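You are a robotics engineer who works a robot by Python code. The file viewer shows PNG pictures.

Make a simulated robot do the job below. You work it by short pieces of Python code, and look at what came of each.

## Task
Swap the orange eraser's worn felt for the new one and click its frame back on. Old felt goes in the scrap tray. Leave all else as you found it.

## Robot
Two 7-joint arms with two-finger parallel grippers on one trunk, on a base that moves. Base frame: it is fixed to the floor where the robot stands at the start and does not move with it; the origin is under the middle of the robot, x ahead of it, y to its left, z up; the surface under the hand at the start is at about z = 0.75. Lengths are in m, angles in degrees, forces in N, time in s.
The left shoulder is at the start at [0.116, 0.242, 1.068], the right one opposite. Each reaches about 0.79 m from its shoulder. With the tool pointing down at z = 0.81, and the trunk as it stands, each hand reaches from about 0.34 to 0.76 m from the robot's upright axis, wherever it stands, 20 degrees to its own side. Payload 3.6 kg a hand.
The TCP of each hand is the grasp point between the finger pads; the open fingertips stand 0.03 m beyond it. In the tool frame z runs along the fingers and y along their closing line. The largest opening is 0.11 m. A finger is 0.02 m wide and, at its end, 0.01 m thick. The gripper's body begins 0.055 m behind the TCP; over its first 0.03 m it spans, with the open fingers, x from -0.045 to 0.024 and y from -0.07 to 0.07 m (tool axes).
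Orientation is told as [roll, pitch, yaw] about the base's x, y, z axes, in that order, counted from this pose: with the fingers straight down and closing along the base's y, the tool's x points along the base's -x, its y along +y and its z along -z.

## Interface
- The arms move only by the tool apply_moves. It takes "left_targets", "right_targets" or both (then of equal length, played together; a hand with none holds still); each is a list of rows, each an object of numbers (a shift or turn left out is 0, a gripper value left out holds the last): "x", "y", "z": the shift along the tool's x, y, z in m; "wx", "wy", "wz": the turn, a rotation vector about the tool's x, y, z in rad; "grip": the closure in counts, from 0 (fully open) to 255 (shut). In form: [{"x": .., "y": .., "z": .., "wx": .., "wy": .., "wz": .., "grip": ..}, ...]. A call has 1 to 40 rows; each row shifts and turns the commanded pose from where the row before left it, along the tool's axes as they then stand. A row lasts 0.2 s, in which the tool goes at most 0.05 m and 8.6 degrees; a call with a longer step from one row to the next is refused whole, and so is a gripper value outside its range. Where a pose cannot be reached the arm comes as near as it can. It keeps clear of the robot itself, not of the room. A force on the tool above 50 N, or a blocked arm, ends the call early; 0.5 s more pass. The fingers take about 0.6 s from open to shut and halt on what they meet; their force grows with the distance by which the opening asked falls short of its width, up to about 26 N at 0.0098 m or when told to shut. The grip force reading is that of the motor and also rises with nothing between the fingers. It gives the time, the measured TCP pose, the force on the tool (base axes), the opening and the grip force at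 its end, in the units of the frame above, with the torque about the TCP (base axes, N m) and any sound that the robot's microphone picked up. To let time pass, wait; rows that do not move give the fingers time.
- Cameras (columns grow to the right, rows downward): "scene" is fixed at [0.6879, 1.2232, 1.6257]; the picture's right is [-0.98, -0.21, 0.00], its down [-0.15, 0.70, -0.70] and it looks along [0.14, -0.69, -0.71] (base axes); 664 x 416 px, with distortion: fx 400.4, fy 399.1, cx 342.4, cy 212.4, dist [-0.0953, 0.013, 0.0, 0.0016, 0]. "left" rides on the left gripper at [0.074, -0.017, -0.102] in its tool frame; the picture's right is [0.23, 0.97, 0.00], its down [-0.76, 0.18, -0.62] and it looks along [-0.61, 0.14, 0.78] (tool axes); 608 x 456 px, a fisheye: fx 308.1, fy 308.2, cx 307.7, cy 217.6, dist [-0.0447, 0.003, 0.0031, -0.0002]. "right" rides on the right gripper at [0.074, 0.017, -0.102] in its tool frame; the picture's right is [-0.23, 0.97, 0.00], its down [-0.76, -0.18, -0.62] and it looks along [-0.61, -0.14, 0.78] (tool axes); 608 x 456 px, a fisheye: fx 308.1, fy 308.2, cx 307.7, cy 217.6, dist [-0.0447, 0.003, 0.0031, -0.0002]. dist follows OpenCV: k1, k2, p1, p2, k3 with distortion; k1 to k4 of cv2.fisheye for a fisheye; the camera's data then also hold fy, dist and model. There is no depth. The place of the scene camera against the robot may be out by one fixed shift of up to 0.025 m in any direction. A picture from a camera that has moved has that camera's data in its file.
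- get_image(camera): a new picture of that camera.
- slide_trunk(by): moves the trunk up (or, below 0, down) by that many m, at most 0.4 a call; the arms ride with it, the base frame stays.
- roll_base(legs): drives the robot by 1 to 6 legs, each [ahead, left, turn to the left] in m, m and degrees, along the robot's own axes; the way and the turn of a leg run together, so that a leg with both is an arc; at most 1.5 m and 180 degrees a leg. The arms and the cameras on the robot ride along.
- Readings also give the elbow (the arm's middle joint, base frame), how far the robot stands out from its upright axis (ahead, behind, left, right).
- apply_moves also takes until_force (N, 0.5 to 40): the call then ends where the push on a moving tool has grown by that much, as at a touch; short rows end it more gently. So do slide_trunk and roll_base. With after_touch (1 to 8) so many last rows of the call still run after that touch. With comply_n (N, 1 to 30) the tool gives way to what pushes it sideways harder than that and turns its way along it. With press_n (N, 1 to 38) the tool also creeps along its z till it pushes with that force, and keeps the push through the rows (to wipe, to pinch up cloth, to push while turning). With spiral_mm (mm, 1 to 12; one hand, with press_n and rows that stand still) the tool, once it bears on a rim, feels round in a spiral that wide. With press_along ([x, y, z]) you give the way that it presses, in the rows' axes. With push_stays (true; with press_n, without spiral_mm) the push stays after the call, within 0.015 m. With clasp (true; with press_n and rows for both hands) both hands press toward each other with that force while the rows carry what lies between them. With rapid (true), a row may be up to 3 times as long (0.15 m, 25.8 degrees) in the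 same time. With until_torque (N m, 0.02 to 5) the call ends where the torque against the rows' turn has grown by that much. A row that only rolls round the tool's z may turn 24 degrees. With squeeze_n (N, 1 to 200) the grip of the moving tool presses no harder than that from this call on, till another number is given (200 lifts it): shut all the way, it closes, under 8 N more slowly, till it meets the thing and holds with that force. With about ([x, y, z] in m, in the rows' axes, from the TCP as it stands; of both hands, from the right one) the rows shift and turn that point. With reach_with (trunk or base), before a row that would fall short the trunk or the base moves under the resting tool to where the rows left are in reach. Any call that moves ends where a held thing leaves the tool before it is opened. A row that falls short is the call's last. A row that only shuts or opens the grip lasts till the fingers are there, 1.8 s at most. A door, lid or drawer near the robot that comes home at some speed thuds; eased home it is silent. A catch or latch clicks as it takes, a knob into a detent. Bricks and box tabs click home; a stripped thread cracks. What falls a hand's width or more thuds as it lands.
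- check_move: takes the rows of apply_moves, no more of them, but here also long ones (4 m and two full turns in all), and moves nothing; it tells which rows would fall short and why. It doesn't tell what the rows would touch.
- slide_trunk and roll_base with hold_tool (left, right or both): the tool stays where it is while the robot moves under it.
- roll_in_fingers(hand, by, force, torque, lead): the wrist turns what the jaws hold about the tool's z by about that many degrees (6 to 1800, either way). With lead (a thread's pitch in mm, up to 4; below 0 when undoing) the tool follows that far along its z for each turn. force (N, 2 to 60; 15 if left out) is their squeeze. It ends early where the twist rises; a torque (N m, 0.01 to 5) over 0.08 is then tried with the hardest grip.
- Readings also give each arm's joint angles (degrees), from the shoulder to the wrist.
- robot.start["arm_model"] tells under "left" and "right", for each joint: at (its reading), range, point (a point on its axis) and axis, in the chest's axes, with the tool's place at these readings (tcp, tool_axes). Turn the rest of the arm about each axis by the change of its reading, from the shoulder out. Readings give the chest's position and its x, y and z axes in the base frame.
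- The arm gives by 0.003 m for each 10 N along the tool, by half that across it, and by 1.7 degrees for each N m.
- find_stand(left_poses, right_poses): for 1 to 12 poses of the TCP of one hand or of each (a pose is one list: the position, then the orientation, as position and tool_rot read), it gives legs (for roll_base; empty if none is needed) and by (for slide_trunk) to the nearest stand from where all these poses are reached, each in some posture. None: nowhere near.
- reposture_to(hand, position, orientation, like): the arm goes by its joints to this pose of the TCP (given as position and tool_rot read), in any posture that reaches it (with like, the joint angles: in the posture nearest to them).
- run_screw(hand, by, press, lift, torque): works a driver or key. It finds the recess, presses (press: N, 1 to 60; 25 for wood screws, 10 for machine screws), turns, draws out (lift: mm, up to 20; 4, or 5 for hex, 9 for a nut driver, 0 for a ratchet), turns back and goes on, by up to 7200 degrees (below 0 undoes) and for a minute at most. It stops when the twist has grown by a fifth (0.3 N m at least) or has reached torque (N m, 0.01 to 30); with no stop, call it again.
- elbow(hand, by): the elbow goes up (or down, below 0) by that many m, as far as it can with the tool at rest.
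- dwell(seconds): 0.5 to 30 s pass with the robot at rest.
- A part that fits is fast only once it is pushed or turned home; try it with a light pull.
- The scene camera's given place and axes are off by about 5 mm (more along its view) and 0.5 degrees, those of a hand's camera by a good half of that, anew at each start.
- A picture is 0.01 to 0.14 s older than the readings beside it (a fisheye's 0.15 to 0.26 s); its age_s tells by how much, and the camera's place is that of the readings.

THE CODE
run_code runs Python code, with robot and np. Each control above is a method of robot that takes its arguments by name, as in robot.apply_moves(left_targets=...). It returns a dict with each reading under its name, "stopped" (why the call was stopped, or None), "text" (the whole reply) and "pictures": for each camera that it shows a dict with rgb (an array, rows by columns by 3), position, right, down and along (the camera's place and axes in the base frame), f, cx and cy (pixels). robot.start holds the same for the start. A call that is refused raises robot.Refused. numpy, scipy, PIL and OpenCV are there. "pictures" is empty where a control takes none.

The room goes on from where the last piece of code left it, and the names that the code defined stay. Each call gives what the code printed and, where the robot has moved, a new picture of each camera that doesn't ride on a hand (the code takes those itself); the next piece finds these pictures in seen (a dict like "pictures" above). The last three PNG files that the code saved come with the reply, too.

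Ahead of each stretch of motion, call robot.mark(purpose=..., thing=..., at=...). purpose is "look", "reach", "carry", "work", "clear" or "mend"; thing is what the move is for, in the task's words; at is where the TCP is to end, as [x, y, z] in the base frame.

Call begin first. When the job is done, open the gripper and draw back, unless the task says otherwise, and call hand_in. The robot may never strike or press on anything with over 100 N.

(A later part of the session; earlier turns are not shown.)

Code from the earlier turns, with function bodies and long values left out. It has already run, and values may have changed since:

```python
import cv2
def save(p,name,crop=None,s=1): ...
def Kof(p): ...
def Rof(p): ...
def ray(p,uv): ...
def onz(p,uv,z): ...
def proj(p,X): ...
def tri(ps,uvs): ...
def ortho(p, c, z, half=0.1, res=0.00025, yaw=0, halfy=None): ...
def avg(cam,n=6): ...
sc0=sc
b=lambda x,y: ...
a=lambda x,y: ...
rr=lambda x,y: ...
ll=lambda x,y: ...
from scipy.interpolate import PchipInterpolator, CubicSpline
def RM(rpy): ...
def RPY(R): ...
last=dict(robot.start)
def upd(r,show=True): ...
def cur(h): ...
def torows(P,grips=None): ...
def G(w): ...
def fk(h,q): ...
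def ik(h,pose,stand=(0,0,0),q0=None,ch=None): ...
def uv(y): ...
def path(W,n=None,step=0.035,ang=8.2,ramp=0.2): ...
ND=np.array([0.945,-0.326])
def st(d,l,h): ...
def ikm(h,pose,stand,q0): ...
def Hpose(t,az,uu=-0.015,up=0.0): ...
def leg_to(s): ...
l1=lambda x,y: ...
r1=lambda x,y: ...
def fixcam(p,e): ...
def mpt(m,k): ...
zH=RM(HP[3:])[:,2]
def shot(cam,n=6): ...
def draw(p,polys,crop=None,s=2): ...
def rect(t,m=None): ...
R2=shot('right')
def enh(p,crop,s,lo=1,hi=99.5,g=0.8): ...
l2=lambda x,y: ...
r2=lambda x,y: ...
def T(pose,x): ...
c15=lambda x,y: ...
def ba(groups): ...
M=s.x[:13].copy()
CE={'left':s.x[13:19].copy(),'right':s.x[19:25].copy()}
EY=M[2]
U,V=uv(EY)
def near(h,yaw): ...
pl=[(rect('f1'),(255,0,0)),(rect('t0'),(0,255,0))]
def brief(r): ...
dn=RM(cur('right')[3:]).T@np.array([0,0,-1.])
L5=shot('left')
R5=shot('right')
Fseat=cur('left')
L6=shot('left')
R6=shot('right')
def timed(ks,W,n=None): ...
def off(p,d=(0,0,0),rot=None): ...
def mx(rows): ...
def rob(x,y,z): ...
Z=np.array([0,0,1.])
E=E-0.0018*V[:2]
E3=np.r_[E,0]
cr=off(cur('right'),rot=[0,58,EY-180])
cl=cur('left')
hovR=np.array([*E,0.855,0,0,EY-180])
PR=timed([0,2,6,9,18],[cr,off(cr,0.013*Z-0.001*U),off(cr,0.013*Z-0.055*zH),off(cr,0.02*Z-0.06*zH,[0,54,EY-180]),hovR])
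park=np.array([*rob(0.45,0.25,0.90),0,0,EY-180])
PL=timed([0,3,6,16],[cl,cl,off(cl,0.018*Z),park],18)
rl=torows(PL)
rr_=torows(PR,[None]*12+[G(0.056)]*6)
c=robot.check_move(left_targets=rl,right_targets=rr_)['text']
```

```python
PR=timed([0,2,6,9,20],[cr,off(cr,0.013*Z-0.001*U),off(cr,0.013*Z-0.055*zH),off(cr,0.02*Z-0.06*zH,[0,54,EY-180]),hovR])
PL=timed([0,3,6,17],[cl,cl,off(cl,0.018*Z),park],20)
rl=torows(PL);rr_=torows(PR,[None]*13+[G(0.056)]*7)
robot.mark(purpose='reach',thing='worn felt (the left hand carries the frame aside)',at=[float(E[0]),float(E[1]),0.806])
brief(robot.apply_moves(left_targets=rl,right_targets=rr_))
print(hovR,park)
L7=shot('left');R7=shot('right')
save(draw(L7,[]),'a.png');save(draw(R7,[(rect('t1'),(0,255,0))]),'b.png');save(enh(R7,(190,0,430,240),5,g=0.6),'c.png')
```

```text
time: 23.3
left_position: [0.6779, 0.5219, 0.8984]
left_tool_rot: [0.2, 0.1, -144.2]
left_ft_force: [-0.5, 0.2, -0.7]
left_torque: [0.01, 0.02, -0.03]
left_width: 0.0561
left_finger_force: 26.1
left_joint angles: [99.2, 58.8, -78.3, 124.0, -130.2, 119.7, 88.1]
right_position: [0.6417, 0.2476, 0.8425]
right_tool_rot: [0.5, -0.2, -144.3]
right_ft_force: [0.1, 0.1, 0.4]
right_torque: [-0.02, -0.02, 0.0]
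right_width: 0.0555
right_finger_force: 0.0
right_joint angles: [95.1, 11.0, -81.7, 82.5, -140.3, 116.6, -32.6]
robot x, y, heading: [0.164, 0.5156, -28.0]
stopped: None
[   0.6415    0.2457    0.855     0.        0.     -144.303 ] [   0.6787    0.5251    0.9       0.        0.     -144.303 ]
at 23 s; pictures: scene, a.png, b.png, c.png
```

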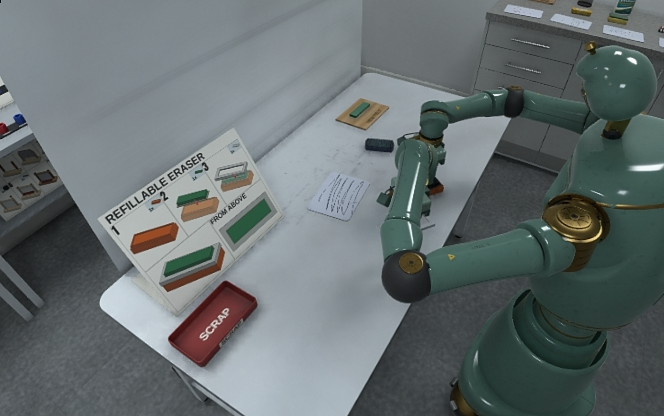

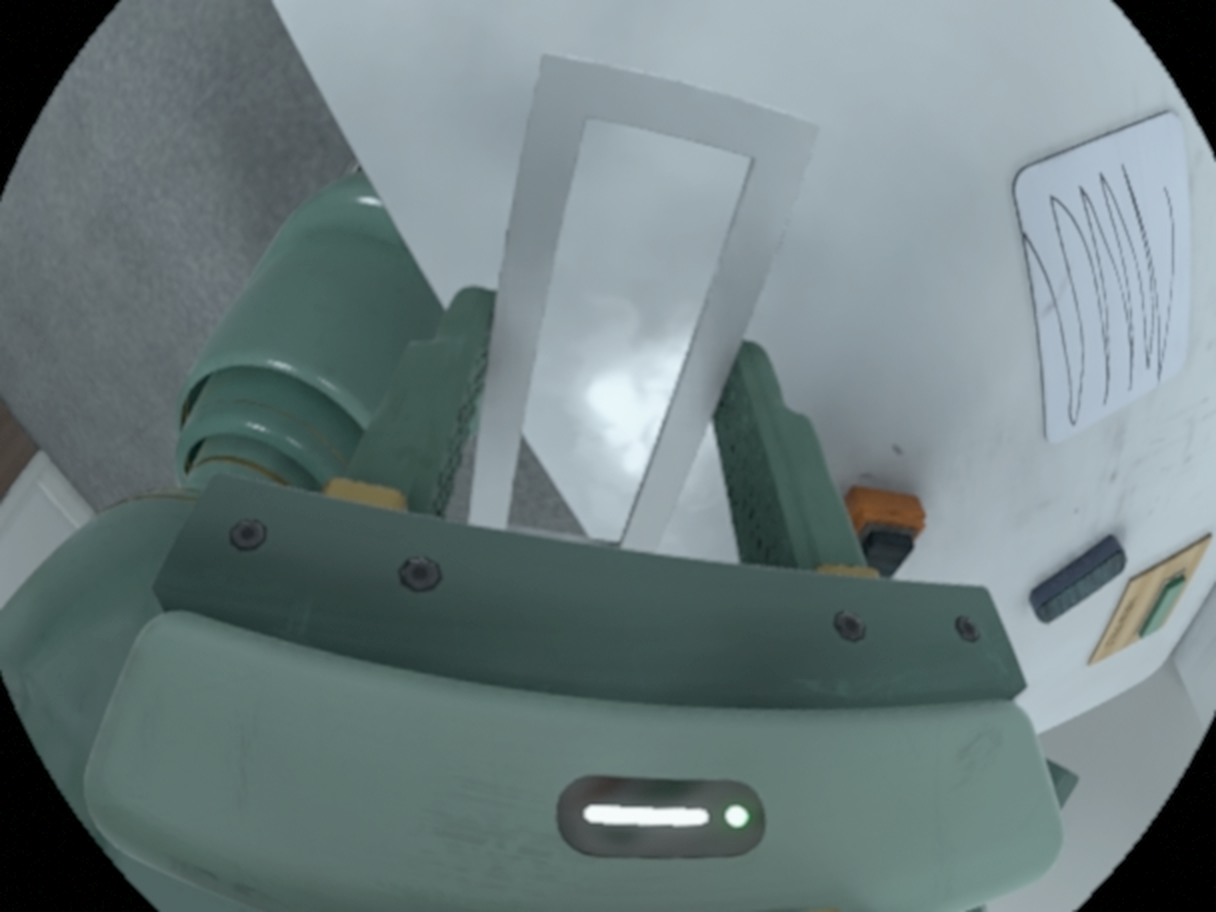

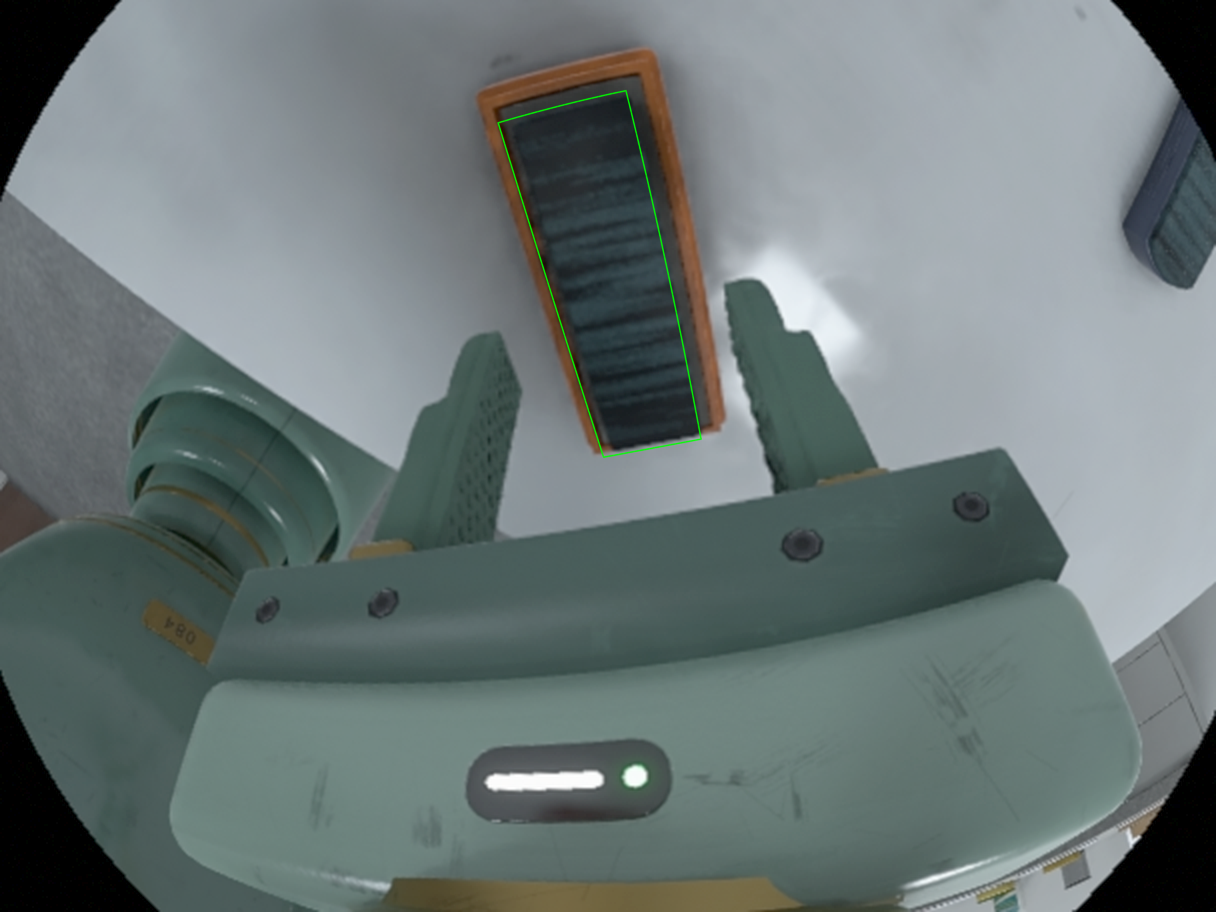

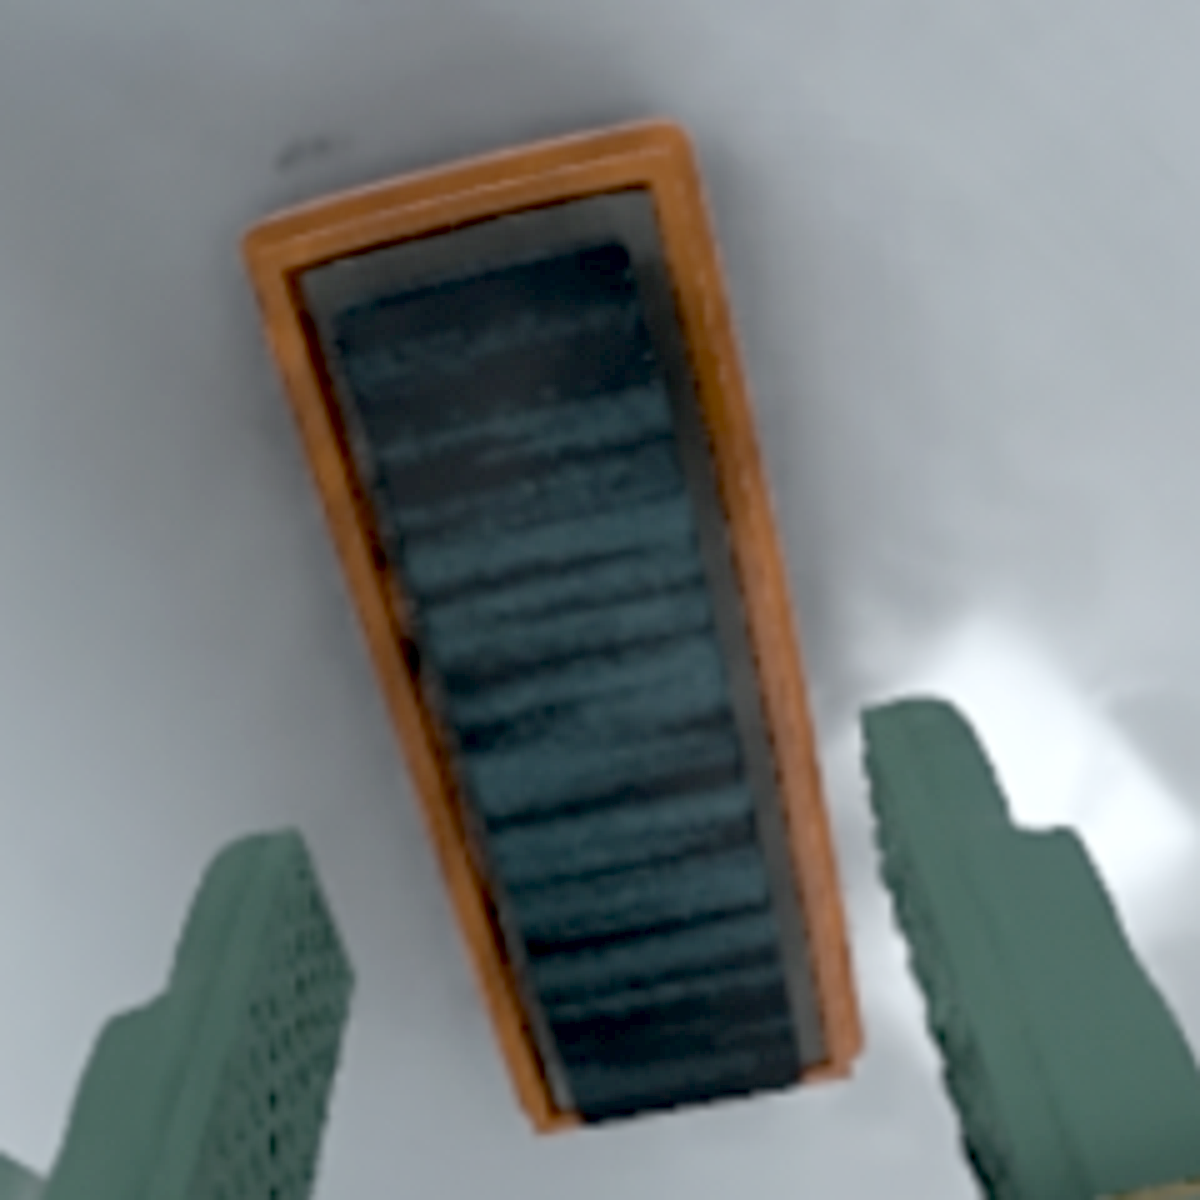

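```python
def FC(p): return fixcam(p,CE[p['cam']])
def toE(X): X=np.atleast_2d(X)-E3;return np.c_[X@U,X@V]*1000
def oview(p,z,c=None,yaw=None,half=0.08,halfy=0.036,res=0.000125,g=0.6):
    c=E if c is None else c;yaw=EY if yaw is None else yaw
    im=ortho(FC(p),c,z,half,res,yaw,halfy);im=(255*(im/255.)**g).astype(np.uint8)
    H,W=im.shape[:2]
    for k in range(-int(half*100),int(half*100)+1):
        x=int(round((half+k*.01)/res));cv2.line(im,(x,0),(x,14),(255,255,0),1);cv2.putText(im,str(k*10),(x+2,26),0,.4,(255,255,0))
    for k in range(-int(halfy*100),int(halfy*100)+1):
        y=int(round((halfy-k*.01)/res));cv2.line(im,(0,y),(14,y),(255,255,0),1);cv2.putText(im,str(k*10),(16,y+4),0,.4,(255,255,0))
    return im
print('felt top',toE(onz(FC(R7),[l2(333,316),l2(627,238),l2(803,1083),l2(582,1124)],0.785)))
for z in (0.772,0.775):
    print(z,'pocket',toE(onz(FC(R7),[l2(284,270),l2(651,183),l2(832,1064),l2(556,1113)],z)))
    print('plate',toE(onz(FC(R7),[l2(298,275),l2(650,191)],z)))
    print('rim',toE(onz(FC(R7),[l2(252,256),l2(676,144),l2(852,1076),l2(535,1135)],z)))
print('body',toE(onz(FC(R7),[l2(238,228),l2(685,114),l2(866,1052)],0.7694)))
save(oview(R7,0.775),'a.png');save(enh(L7,(410,225,480,300),12,g=0.6),'b.png')
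```

```text
felt top [[ 56.2898  13.5733]
 [ 56.951  -18.0441]
 [-55.9273 -17.5113]
 [-55.8818  13.24  ]]
0.772 pocket [[ 61.853   19.8456]
 [ 61.3748 -22.1706]
 [-63.9168 -22.2299]
 [-63.4094  18.8842]]
plate [[ 60.776   18.4791]
 [ 60.4589 -21.8532]]
rim [[ 64.6459  22.8845]
 [ 65.3938 -25.869 ]
 [-66.8091 -24.8471]
 [-66.7809  22.9444]]
0.775 pocket [[ 62.0827  19.2191]
 [ 61.6127 -22.0807]
 [-61.5425 -22.139 ]
 [-61.0438  18.2741]]
plate [[ 61.0241  17.8759]
 [ 60.7124 -21.7687]]
rim [[ 64.828   22.2061]
 [ 65.5631 -25.716 ]
 [-64.3855 -24.7116]
 [-64.3578  22.2651]]
body [[ 68.3454  24.0638]
 [ 68.6323 -27.7702]
 [-64.9448 -27.5715]]
at 23 s; pictures: a.png, b.png
```

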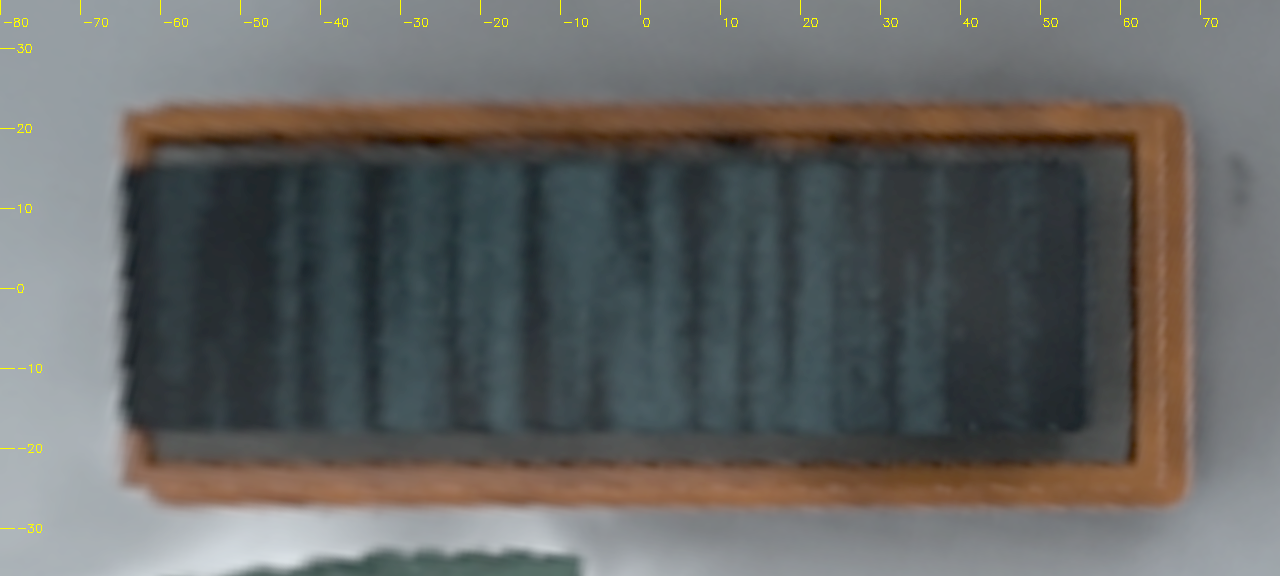

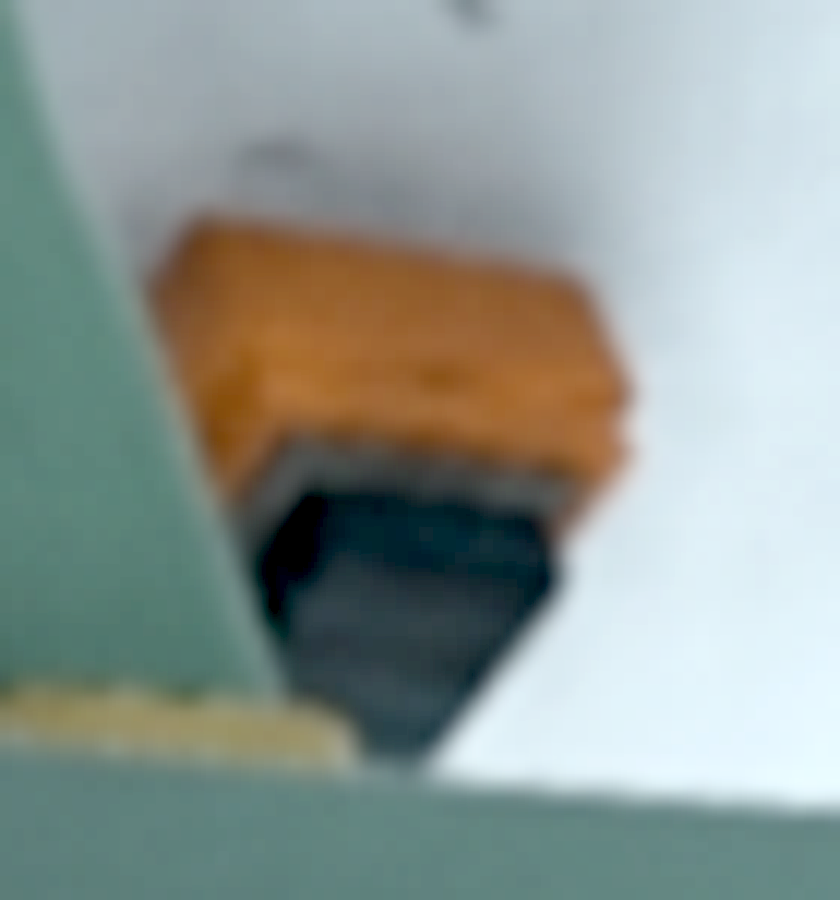

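```python
ER=E3+0.0003*U-0.002*V
g=np.array([ER[0],ER[1],0.807,0,0,EY-180])
cr=off(cur('right'),rot=[0.2,-0.1,EY-180])
P=path([cr,off(g,0.012*Z),g],n=6,ramp=.3)
brief(robot.apply_moves(right_targets=torows(P)));print(g)
R8=shot('right')
brief(robot.apply_moves(right_targets=[{'grip':255}],squeeze_n=14))
R9=shot('right')
save(draw(R8,[]),'a.png');save(draw(R9,[]),'b.png');save(np.vstack([oview(R8,0.775),oview(R9,0.775)]),'c.png')
```

```text
time: 24.8
left_position: [0.678, 0.5219, 0.8984]
left_tool_rot: [0.1, 0.1, -144.2]
left_ft_force: [0.3, 0.3, 0.0]
left_torque: [-0.02, 0.0, 0.03]
left_width: 0.0561
left_finger_force: 25.6
left_joint angles: [99.2, 58.8, -78.3, 124.0, -130.2, 119.7, 88.1]
right_position: [0.6422, 0.2441, 0.8069]
right_tool_rot: [-0.3, 0.0, -144.3]
right_ft_force: [-1.4, -0.5, 0.0]
right_torque: [-0.02, 0.01, -0.01]
right_width: 0.0555
right_finger_force: 0.0
right_joint angles: [91.2, 11.0, -82.6, 80.6, -141.1, 112.4, -32.2]
robot x, y, heading: [0.164, 0.5156, -28.0]
stopped: None
[   0.6429    0.2442    0.807     0.        0.     -144.303 ]
time: 26.4
left_position: [0.6779, 0.5219, 0.8984]
left_tool_rot: [0.2, 0.1, -144.2]
left_ft_force: [0.5, -0.3, -0.3]
left_mean force: [-0.08, 0.08, -0.2]
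left_torque: [-0.04, 0.0, 0.0]
left_width: 0.0561
left_finger_force: 26.2
left_joint angles: [99.2, 58.8, -78.3, 124.0, -130.2, 119.7, 88.1]
right_position: [0.6422, 0.2424, 0.8081]
right_tool_rot: [-0.1, -0.3, -144.3]
right_ft_force: [0.7, -0.2, 0.8]
right_mean force: [0.09, -0.05, 0.43]
right_torque: [-0.05, -0.01, 0.04]
right_width: 0.0317
right_finger_force: 13.0
right_joint angles: [91.5, 11.0, -82.9, 80.6, -141.2, 112.6, -32.1]
robot x, y, heading: [0.164, 0.5156, -28.0]
stopped: None
at 26 s; pictures: scene, a.png, b.png, c.png
```

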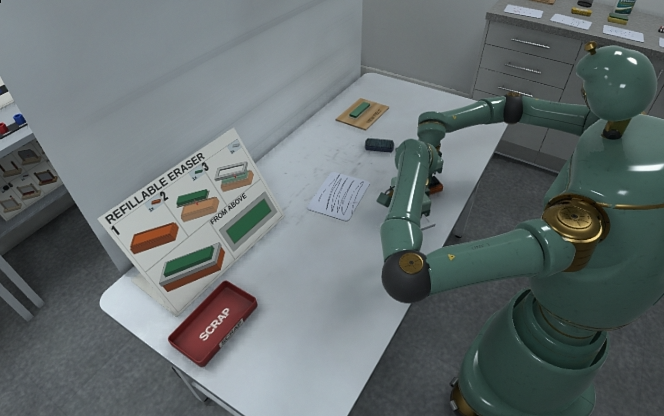

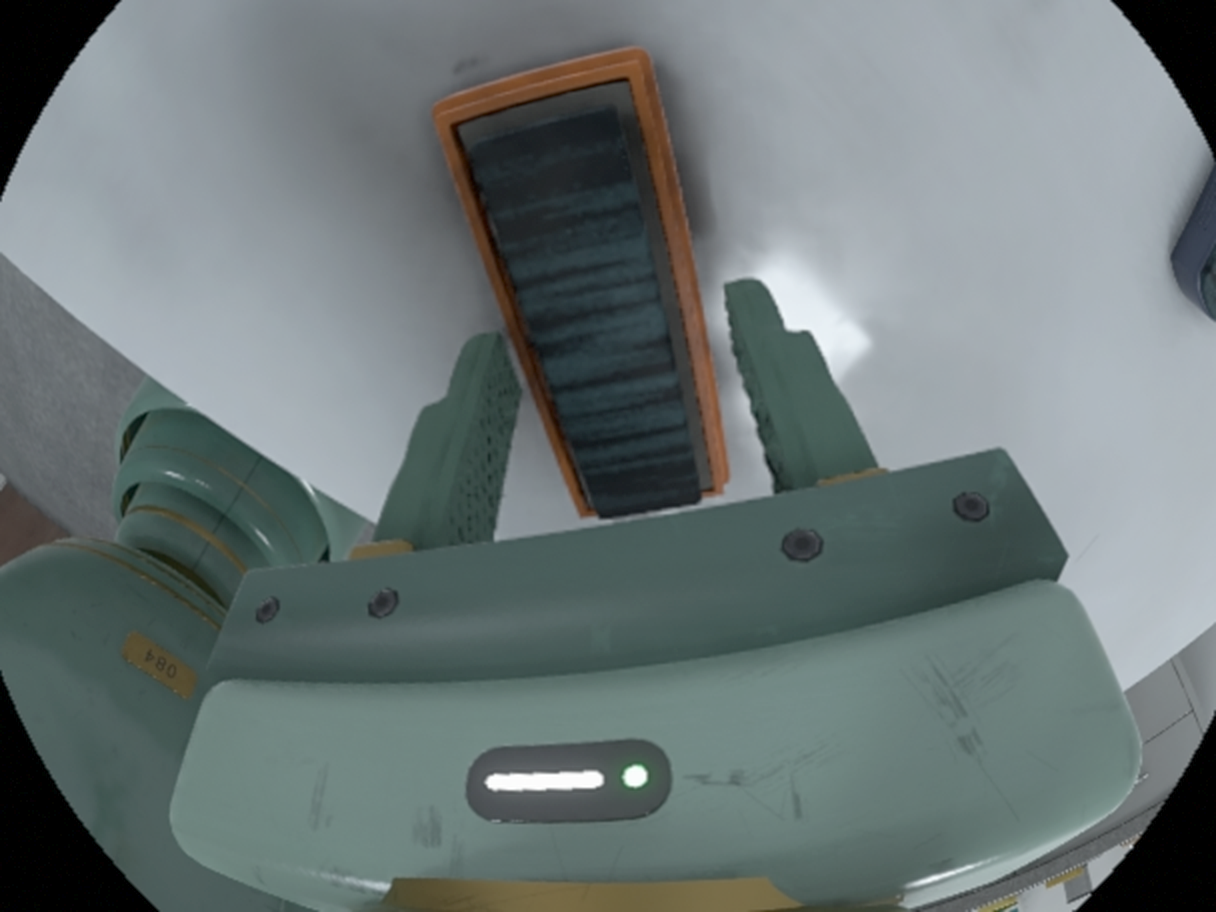

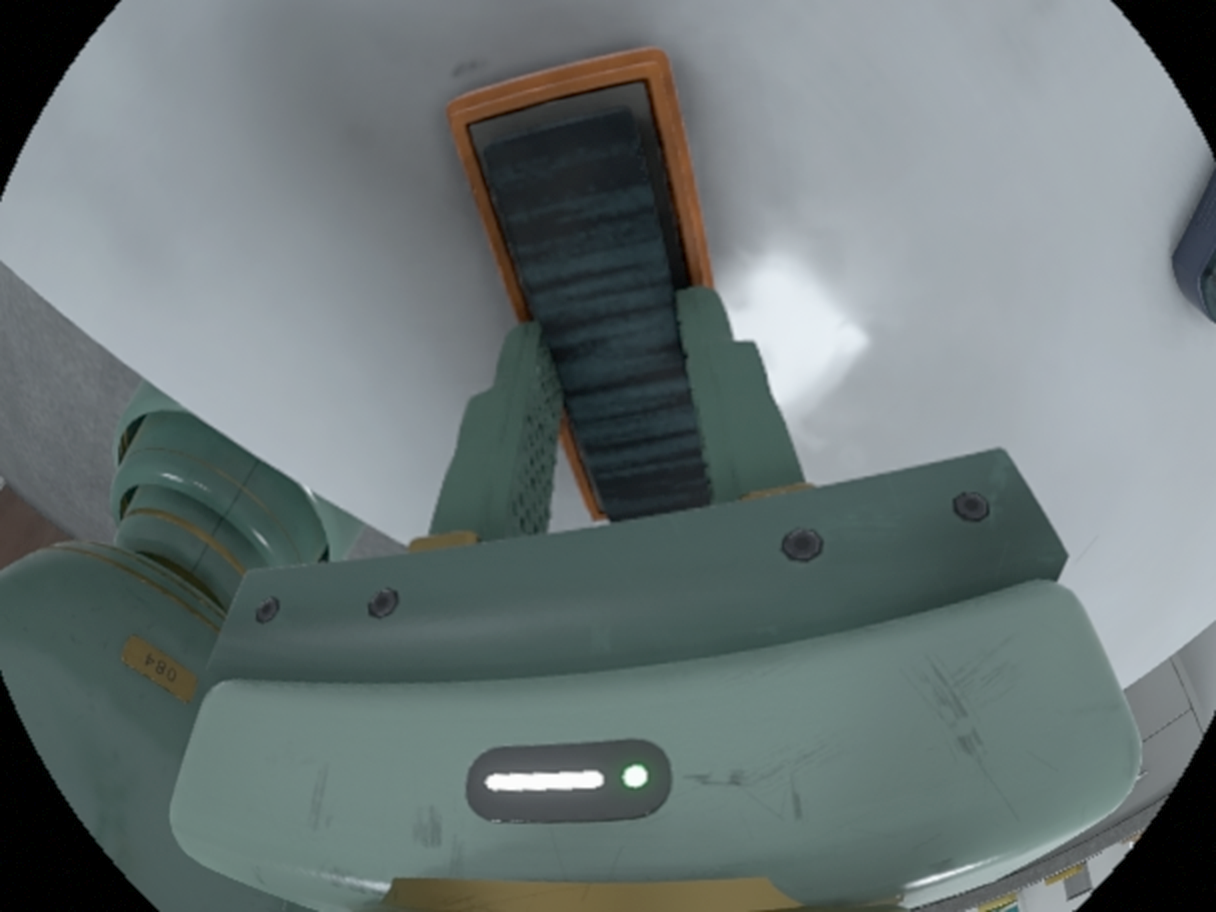

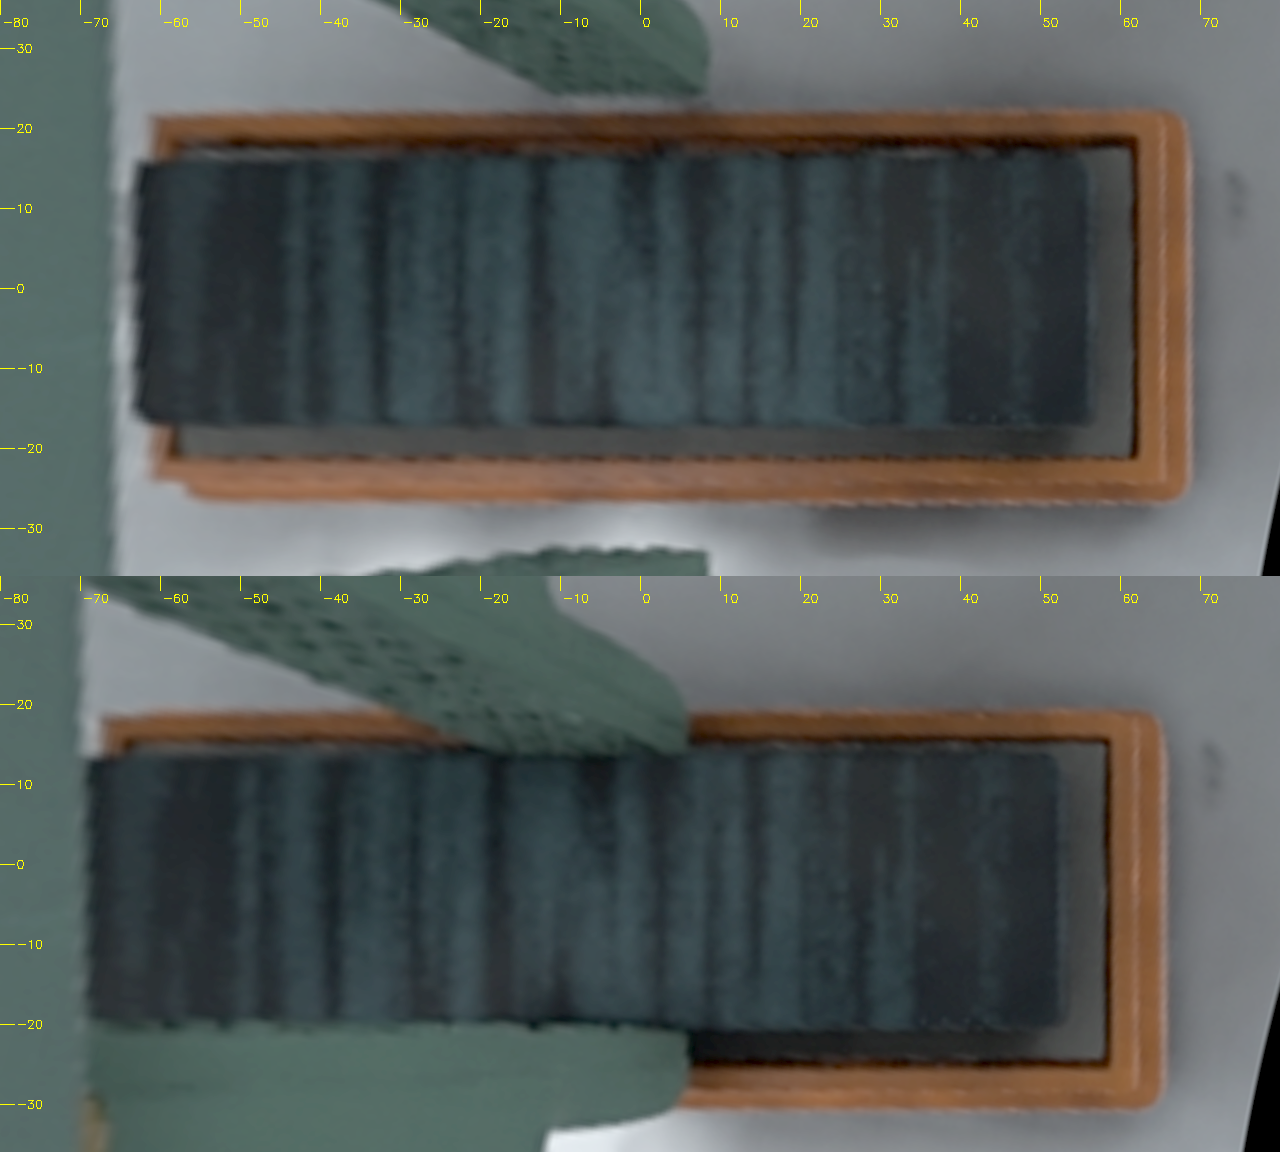

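```python
CMD={'right':np.array([0.6424,0.2436,0.8073,0,-0.15,EY-180]),'left':np.array([0.678,0.523,0.899,0.2,0.15,-144.2])}
TR=np.array([1.083,0.815])
robot.mark(purpose='carry',thing='worn felt to the scrap tray',at=[float(TR[0]),float(TR[1]),0.792])
c=CMD['right'];tg=np.array([*rob(0.55,-0.12,0.89),0,0,EY-180])
P=timed([0,3,11],[c,off(c,0.018*Z),tg]);print(mx(torows(P)))
brief(robot.apply_moves(right_targets=torows(P)));CMD['right']=tg
R10=shot('right')
print('shelf foot',onz(FC(R2),[(54,172),(50,142),(92,96)],0))
th=np.linspace(0,2*np.pi,24,endpoint=False)
save(draw(sc0,[(np.c_[rr0*np.cos(th),rr0*np.sin(th),np.full(24,z)],col) for rr0,z,col in [(0.15,0.75,(255,0,0)),(0.2,0.65,(255,255,0)),(0.25,0.2,(0,0,255))]],(440,60,664,340),4),'a.png')
save(draw(R10,[]),'b.png')
for s in [st(-0.28,0.92,15),st(-0.28,0.95,12)]:
    print(np.round(s,3),ik('right',[*TR,0.79,0,0,-109],s,q0=[100,30,-88,60,-123,100,-60]),leg_to(s))
```

```text
(np.float64(0.023694088439218913), np.float64(0.031241122159090914))
time: 29.1
left_position: [0.678, 0.5219, 0.8983]
left_tool_rot: [0.1, 0.1, -144.2]
left_ft_force: [0.2, -0.3, -0.5]
left_torque: [-0.01, -0.01, 0.02]
left_width: 0.0561
left_finger_force: 25.8
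left_joint angles: [99.2, 58.8, -78.3, 124.0, -130.2, 119.7, 88.1]
right_position: [0.5914, 0.1508, 0.891]
right_tool_rot: [-0.2, -0.2, -144.3]
right_ft_force: [-0.5, 0.7, -0.9]
right_torque: [-0.04, -0.02, -0.03]
right_width: 0.0316
right_finger_force: 13.2
right_joint angles: [100.4, 28.9, -80.3, 94.6, -135.1, 120.6, -40.0]
robot x, y, heading: [0.164, 0.5156, -28.0]
stopped: None
shelf foot [[ 0.2988  2.2335  0.    ]
 [ 0.4382  2.6346  0.    ]
 [ 0.9035  2.4016 -0.    ]]
[ 0.392  0.838 15.   ] (array([  96.,   23.,  -90.,   57., -126.,   99.,  -52.]), np.float64(0.0), array([0.874, 0.619, 1.02 ])) [0.1941754447361952, 0.3541226652085564, 43.0]
[ 0.401  0.866 12.   ] (array([  96.,   23.,  -90.,   59., -126.,   99.,  -53.]), np.float64(0.0), array([0.872, 0.621, 1.02 ])) [0.19010814234916798, 0.38798273217974116, 40.0]
at 29 s; pictures: scene, a.png, b.png
```

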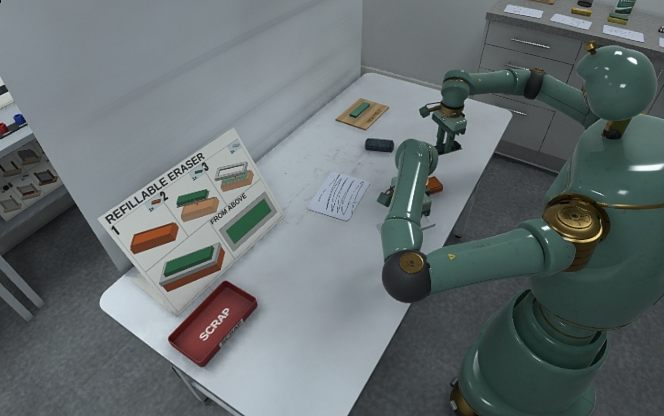

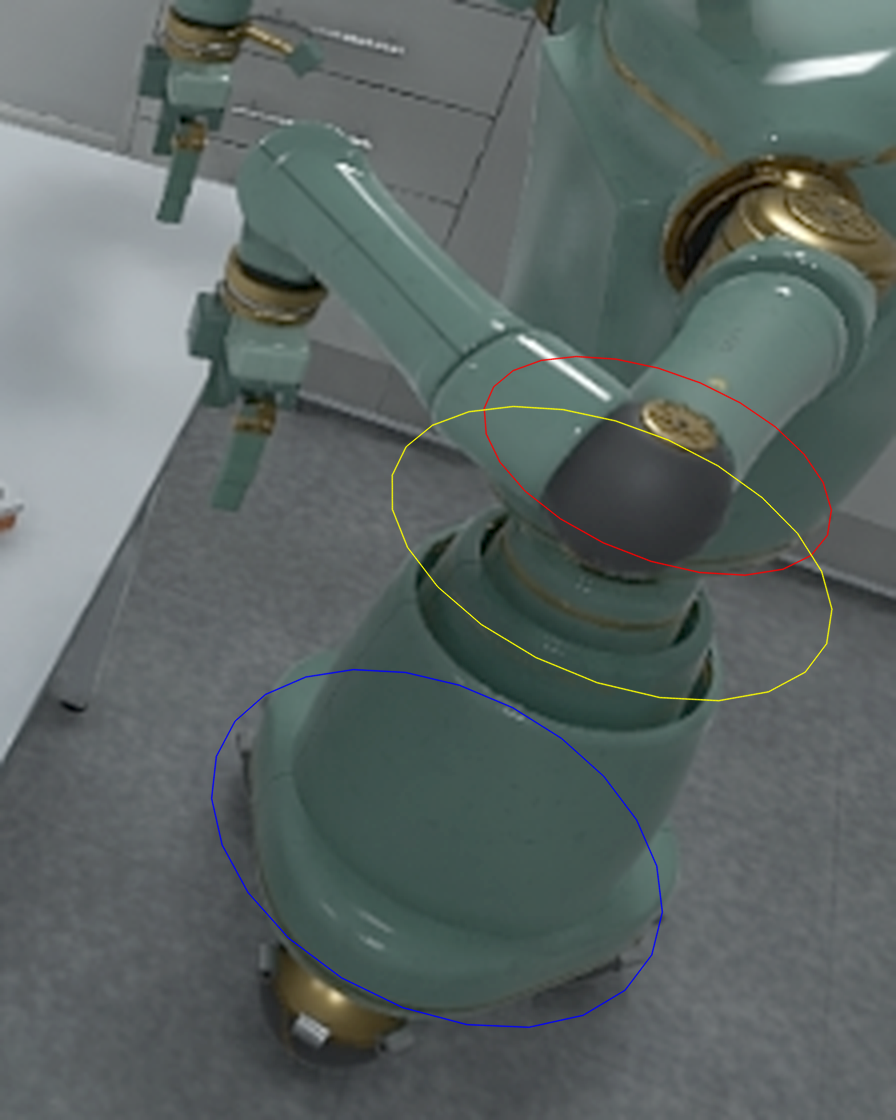

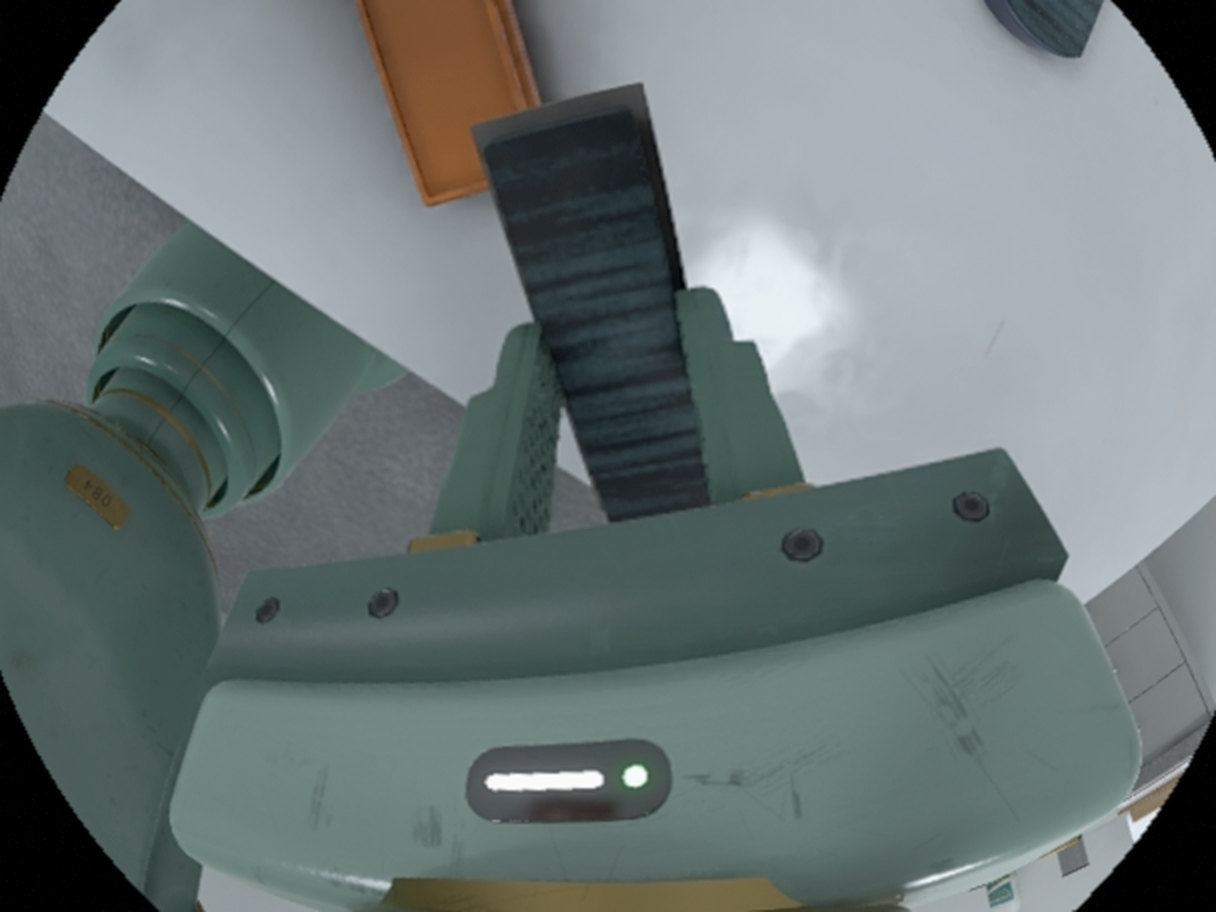

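```python
ST=st(-0.28,0.92,15)
brief(robot.roll_base(legs=[leg_to(ST)]))
R11=shot('right')
trp=onz(sc0,[a(372,1005),a(530,1115),a(775,830),a(632,742)],0.775)
save(draw(R11,[(trp,(0,255,0))]),'b.png')
```

```text
time: 32.5
left_position: [0.7568, 1.2046, 0.9002]
left_tool_rot: [0.2, 0.0, -101.0]
left_ft_force: [-0.9, -0.3, 0.5]
left_torque: [0.03, 0.02, 0.0]
left_width: 0.0561
left_finger_force: 25.9
left_joint angles: [99.2, 58.9, -78.3, 123.9, -129.9, 119.6, 87.4]
right_position: [0.9516, 0.8756, 0.8921]
right_tool_rot: [-0.2, 0.0, -100.7]
right_ft_force: [0.8, -0.1, 0.4]
right_torque: [-0.02, 0.03, 0.02]
right_width: 0.0316
right_finger_force: 12.6
right_joint angles: [100.3, 28.9, -80.3, 94.5, -135.2, 120.5, -40.0]
robot x, y, heading: [0.3881, 0.8494, 15.7]
stopped: None
at 33 s; pictures: scene, b.png
```

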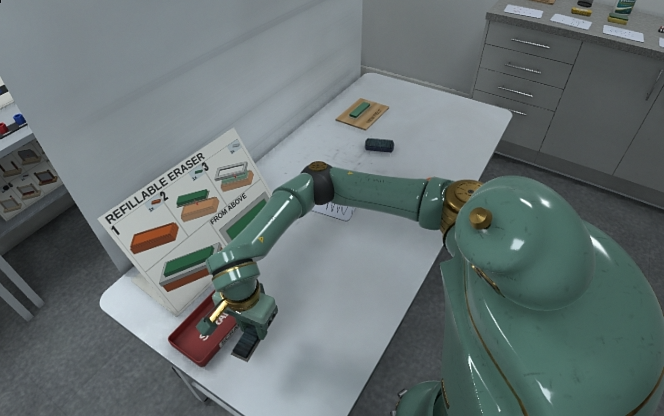

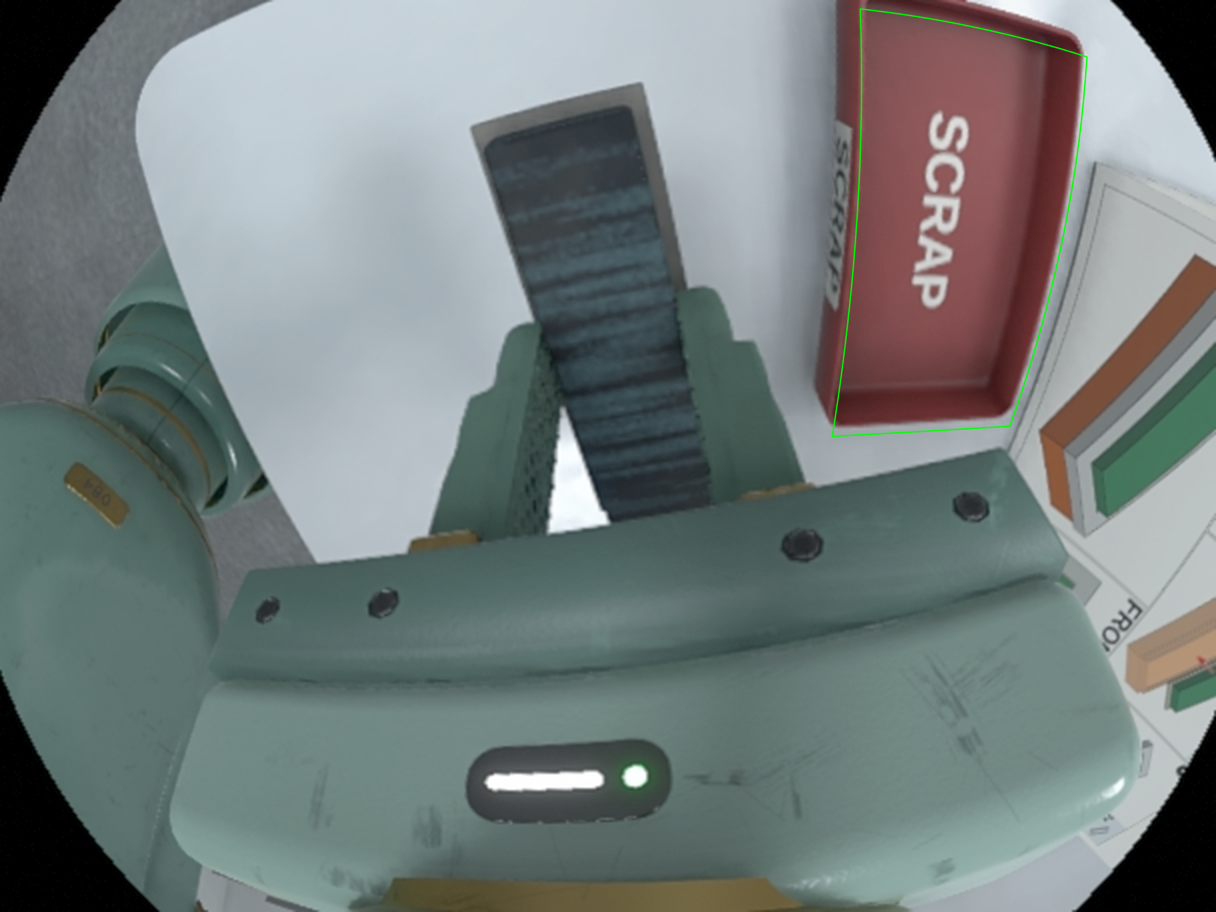

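```python
d_=ray(sc0,[a(55,467)])[0];p0=np.array([1.1959,0.8187,0.75]);n_=np.array([0.375,0.927,0])
top=sc0['position']+d_*((p0-sc0['position'])@n_)/(d_@n_);print('card top',top)
cs=onz(FC(R11),[(416,213),(505,208),(542,18)],0.777);print(cs,(cs[0]+cs[2])/2)
TR=((cs[0]+cs[2])/2)[:2]-0.005*ND
c=off(cur('right'),rot=[-0.1,0,-100.7]);tg=np.array([*TR,0.797,0,0,-109.5])
P=path([c,off(tg,[-0.01,0.004,0.045]),tg],step=0.028,ramp=.3)
ck=robot.check_move(right_targets=torows(P))['text'];print(ck,tg,len(P))
if ck.startswith('every') and (top-p0)[:2]@ND>0.05:
    brief(robot.apply_moves(right_targets=torows(P)))
    brief(robot.apply_moves(right_targets=[{'z':0.003}]*5,until_force=3))
    R12=shot('right');save(draw(R12,[]),'b.png')
```

```text
card top [1.3399 0.7604 1.0117]
[[1.0075 0.7493 0.777 ]
 [1.1073 0.7126 0.777 ]
 [1.1754 0.8992 0.777 ]] [1.0914 0.8242 0.777 ]
every row is in reach [   1.0867    0.8259    0.797     0.        0.     -109.5   ] 10
time: 34.7
left_position: [0.757, 1.2048, 0.8998]
left_tool_rot: [0.2, 0.0, -101.0]
left_ft_force: [0.3, 0.3, 0.3]
left_torque: [0.0, -0.02, -0.01]
left_width: 0.0561
left_finger_force: 25.9
left_joint angles: [99.3, 58.9, -78.3, 123.9, -129.9, 119.6, 87.4]
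right_position: [1.087, 0.8268, 0.7958]
right_tool_rot: [0.2, -0.3, -109.5]
right_ft_force: [-0.1, -0.6, 0.2]
right_torque: [0.04, -0.02, -0.01]
right_width: 0.0316
right_finger_force: 12.8
right_joint angles: [93.8, 22.5, -82.6, 55.5, -133.6, 104.3, -55.2]
robot x, y, heading: [0.388, 0.8492, 15.7]
stopped: None
time: 36.0
left_position: [0.7569, 1.2047, 0.8998]
left_tool_rot: [0.1, 0.0, -101.0]
left_ft_force: [0.5, 0.1, 0.2]
left_torque: [0.0, -0.03, 0.01]
left_width: 0.0561
left_finger_force: 26.0
left_joint angles: [99.2, 58.9, -78.3, 123.9, -129.9, 119.6, 87.4]
right_position: [1.0871, 0.8256, 0.7895]
right_tool_rot: [0.2, -0.3, -109.5]
right_ft_force: [-0.3, -0.3, -0.4]
right_torque: [-0.01, 0.0, 0.02]
right_width: 0.0316
right_finger_force: 12.9
right_joint angles: [93.1, 22.3, -82.6, 55.1, -133.5, 103.5, -55.1]
robot x, y, heading: [0.388, 0.8492, 15.7]
stopped in row 4 (right hand): the force on the tool changed by as much as was asked; the commanded pose now lies on the row's line, as far along as the tool got
stopped: stopped in row 4 (right hand): the force on the tool changed by as much as was asked; the commanded pose now lies on the row's line, as far along as the tool got
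at 36 s; pictures: scene, b.png
```

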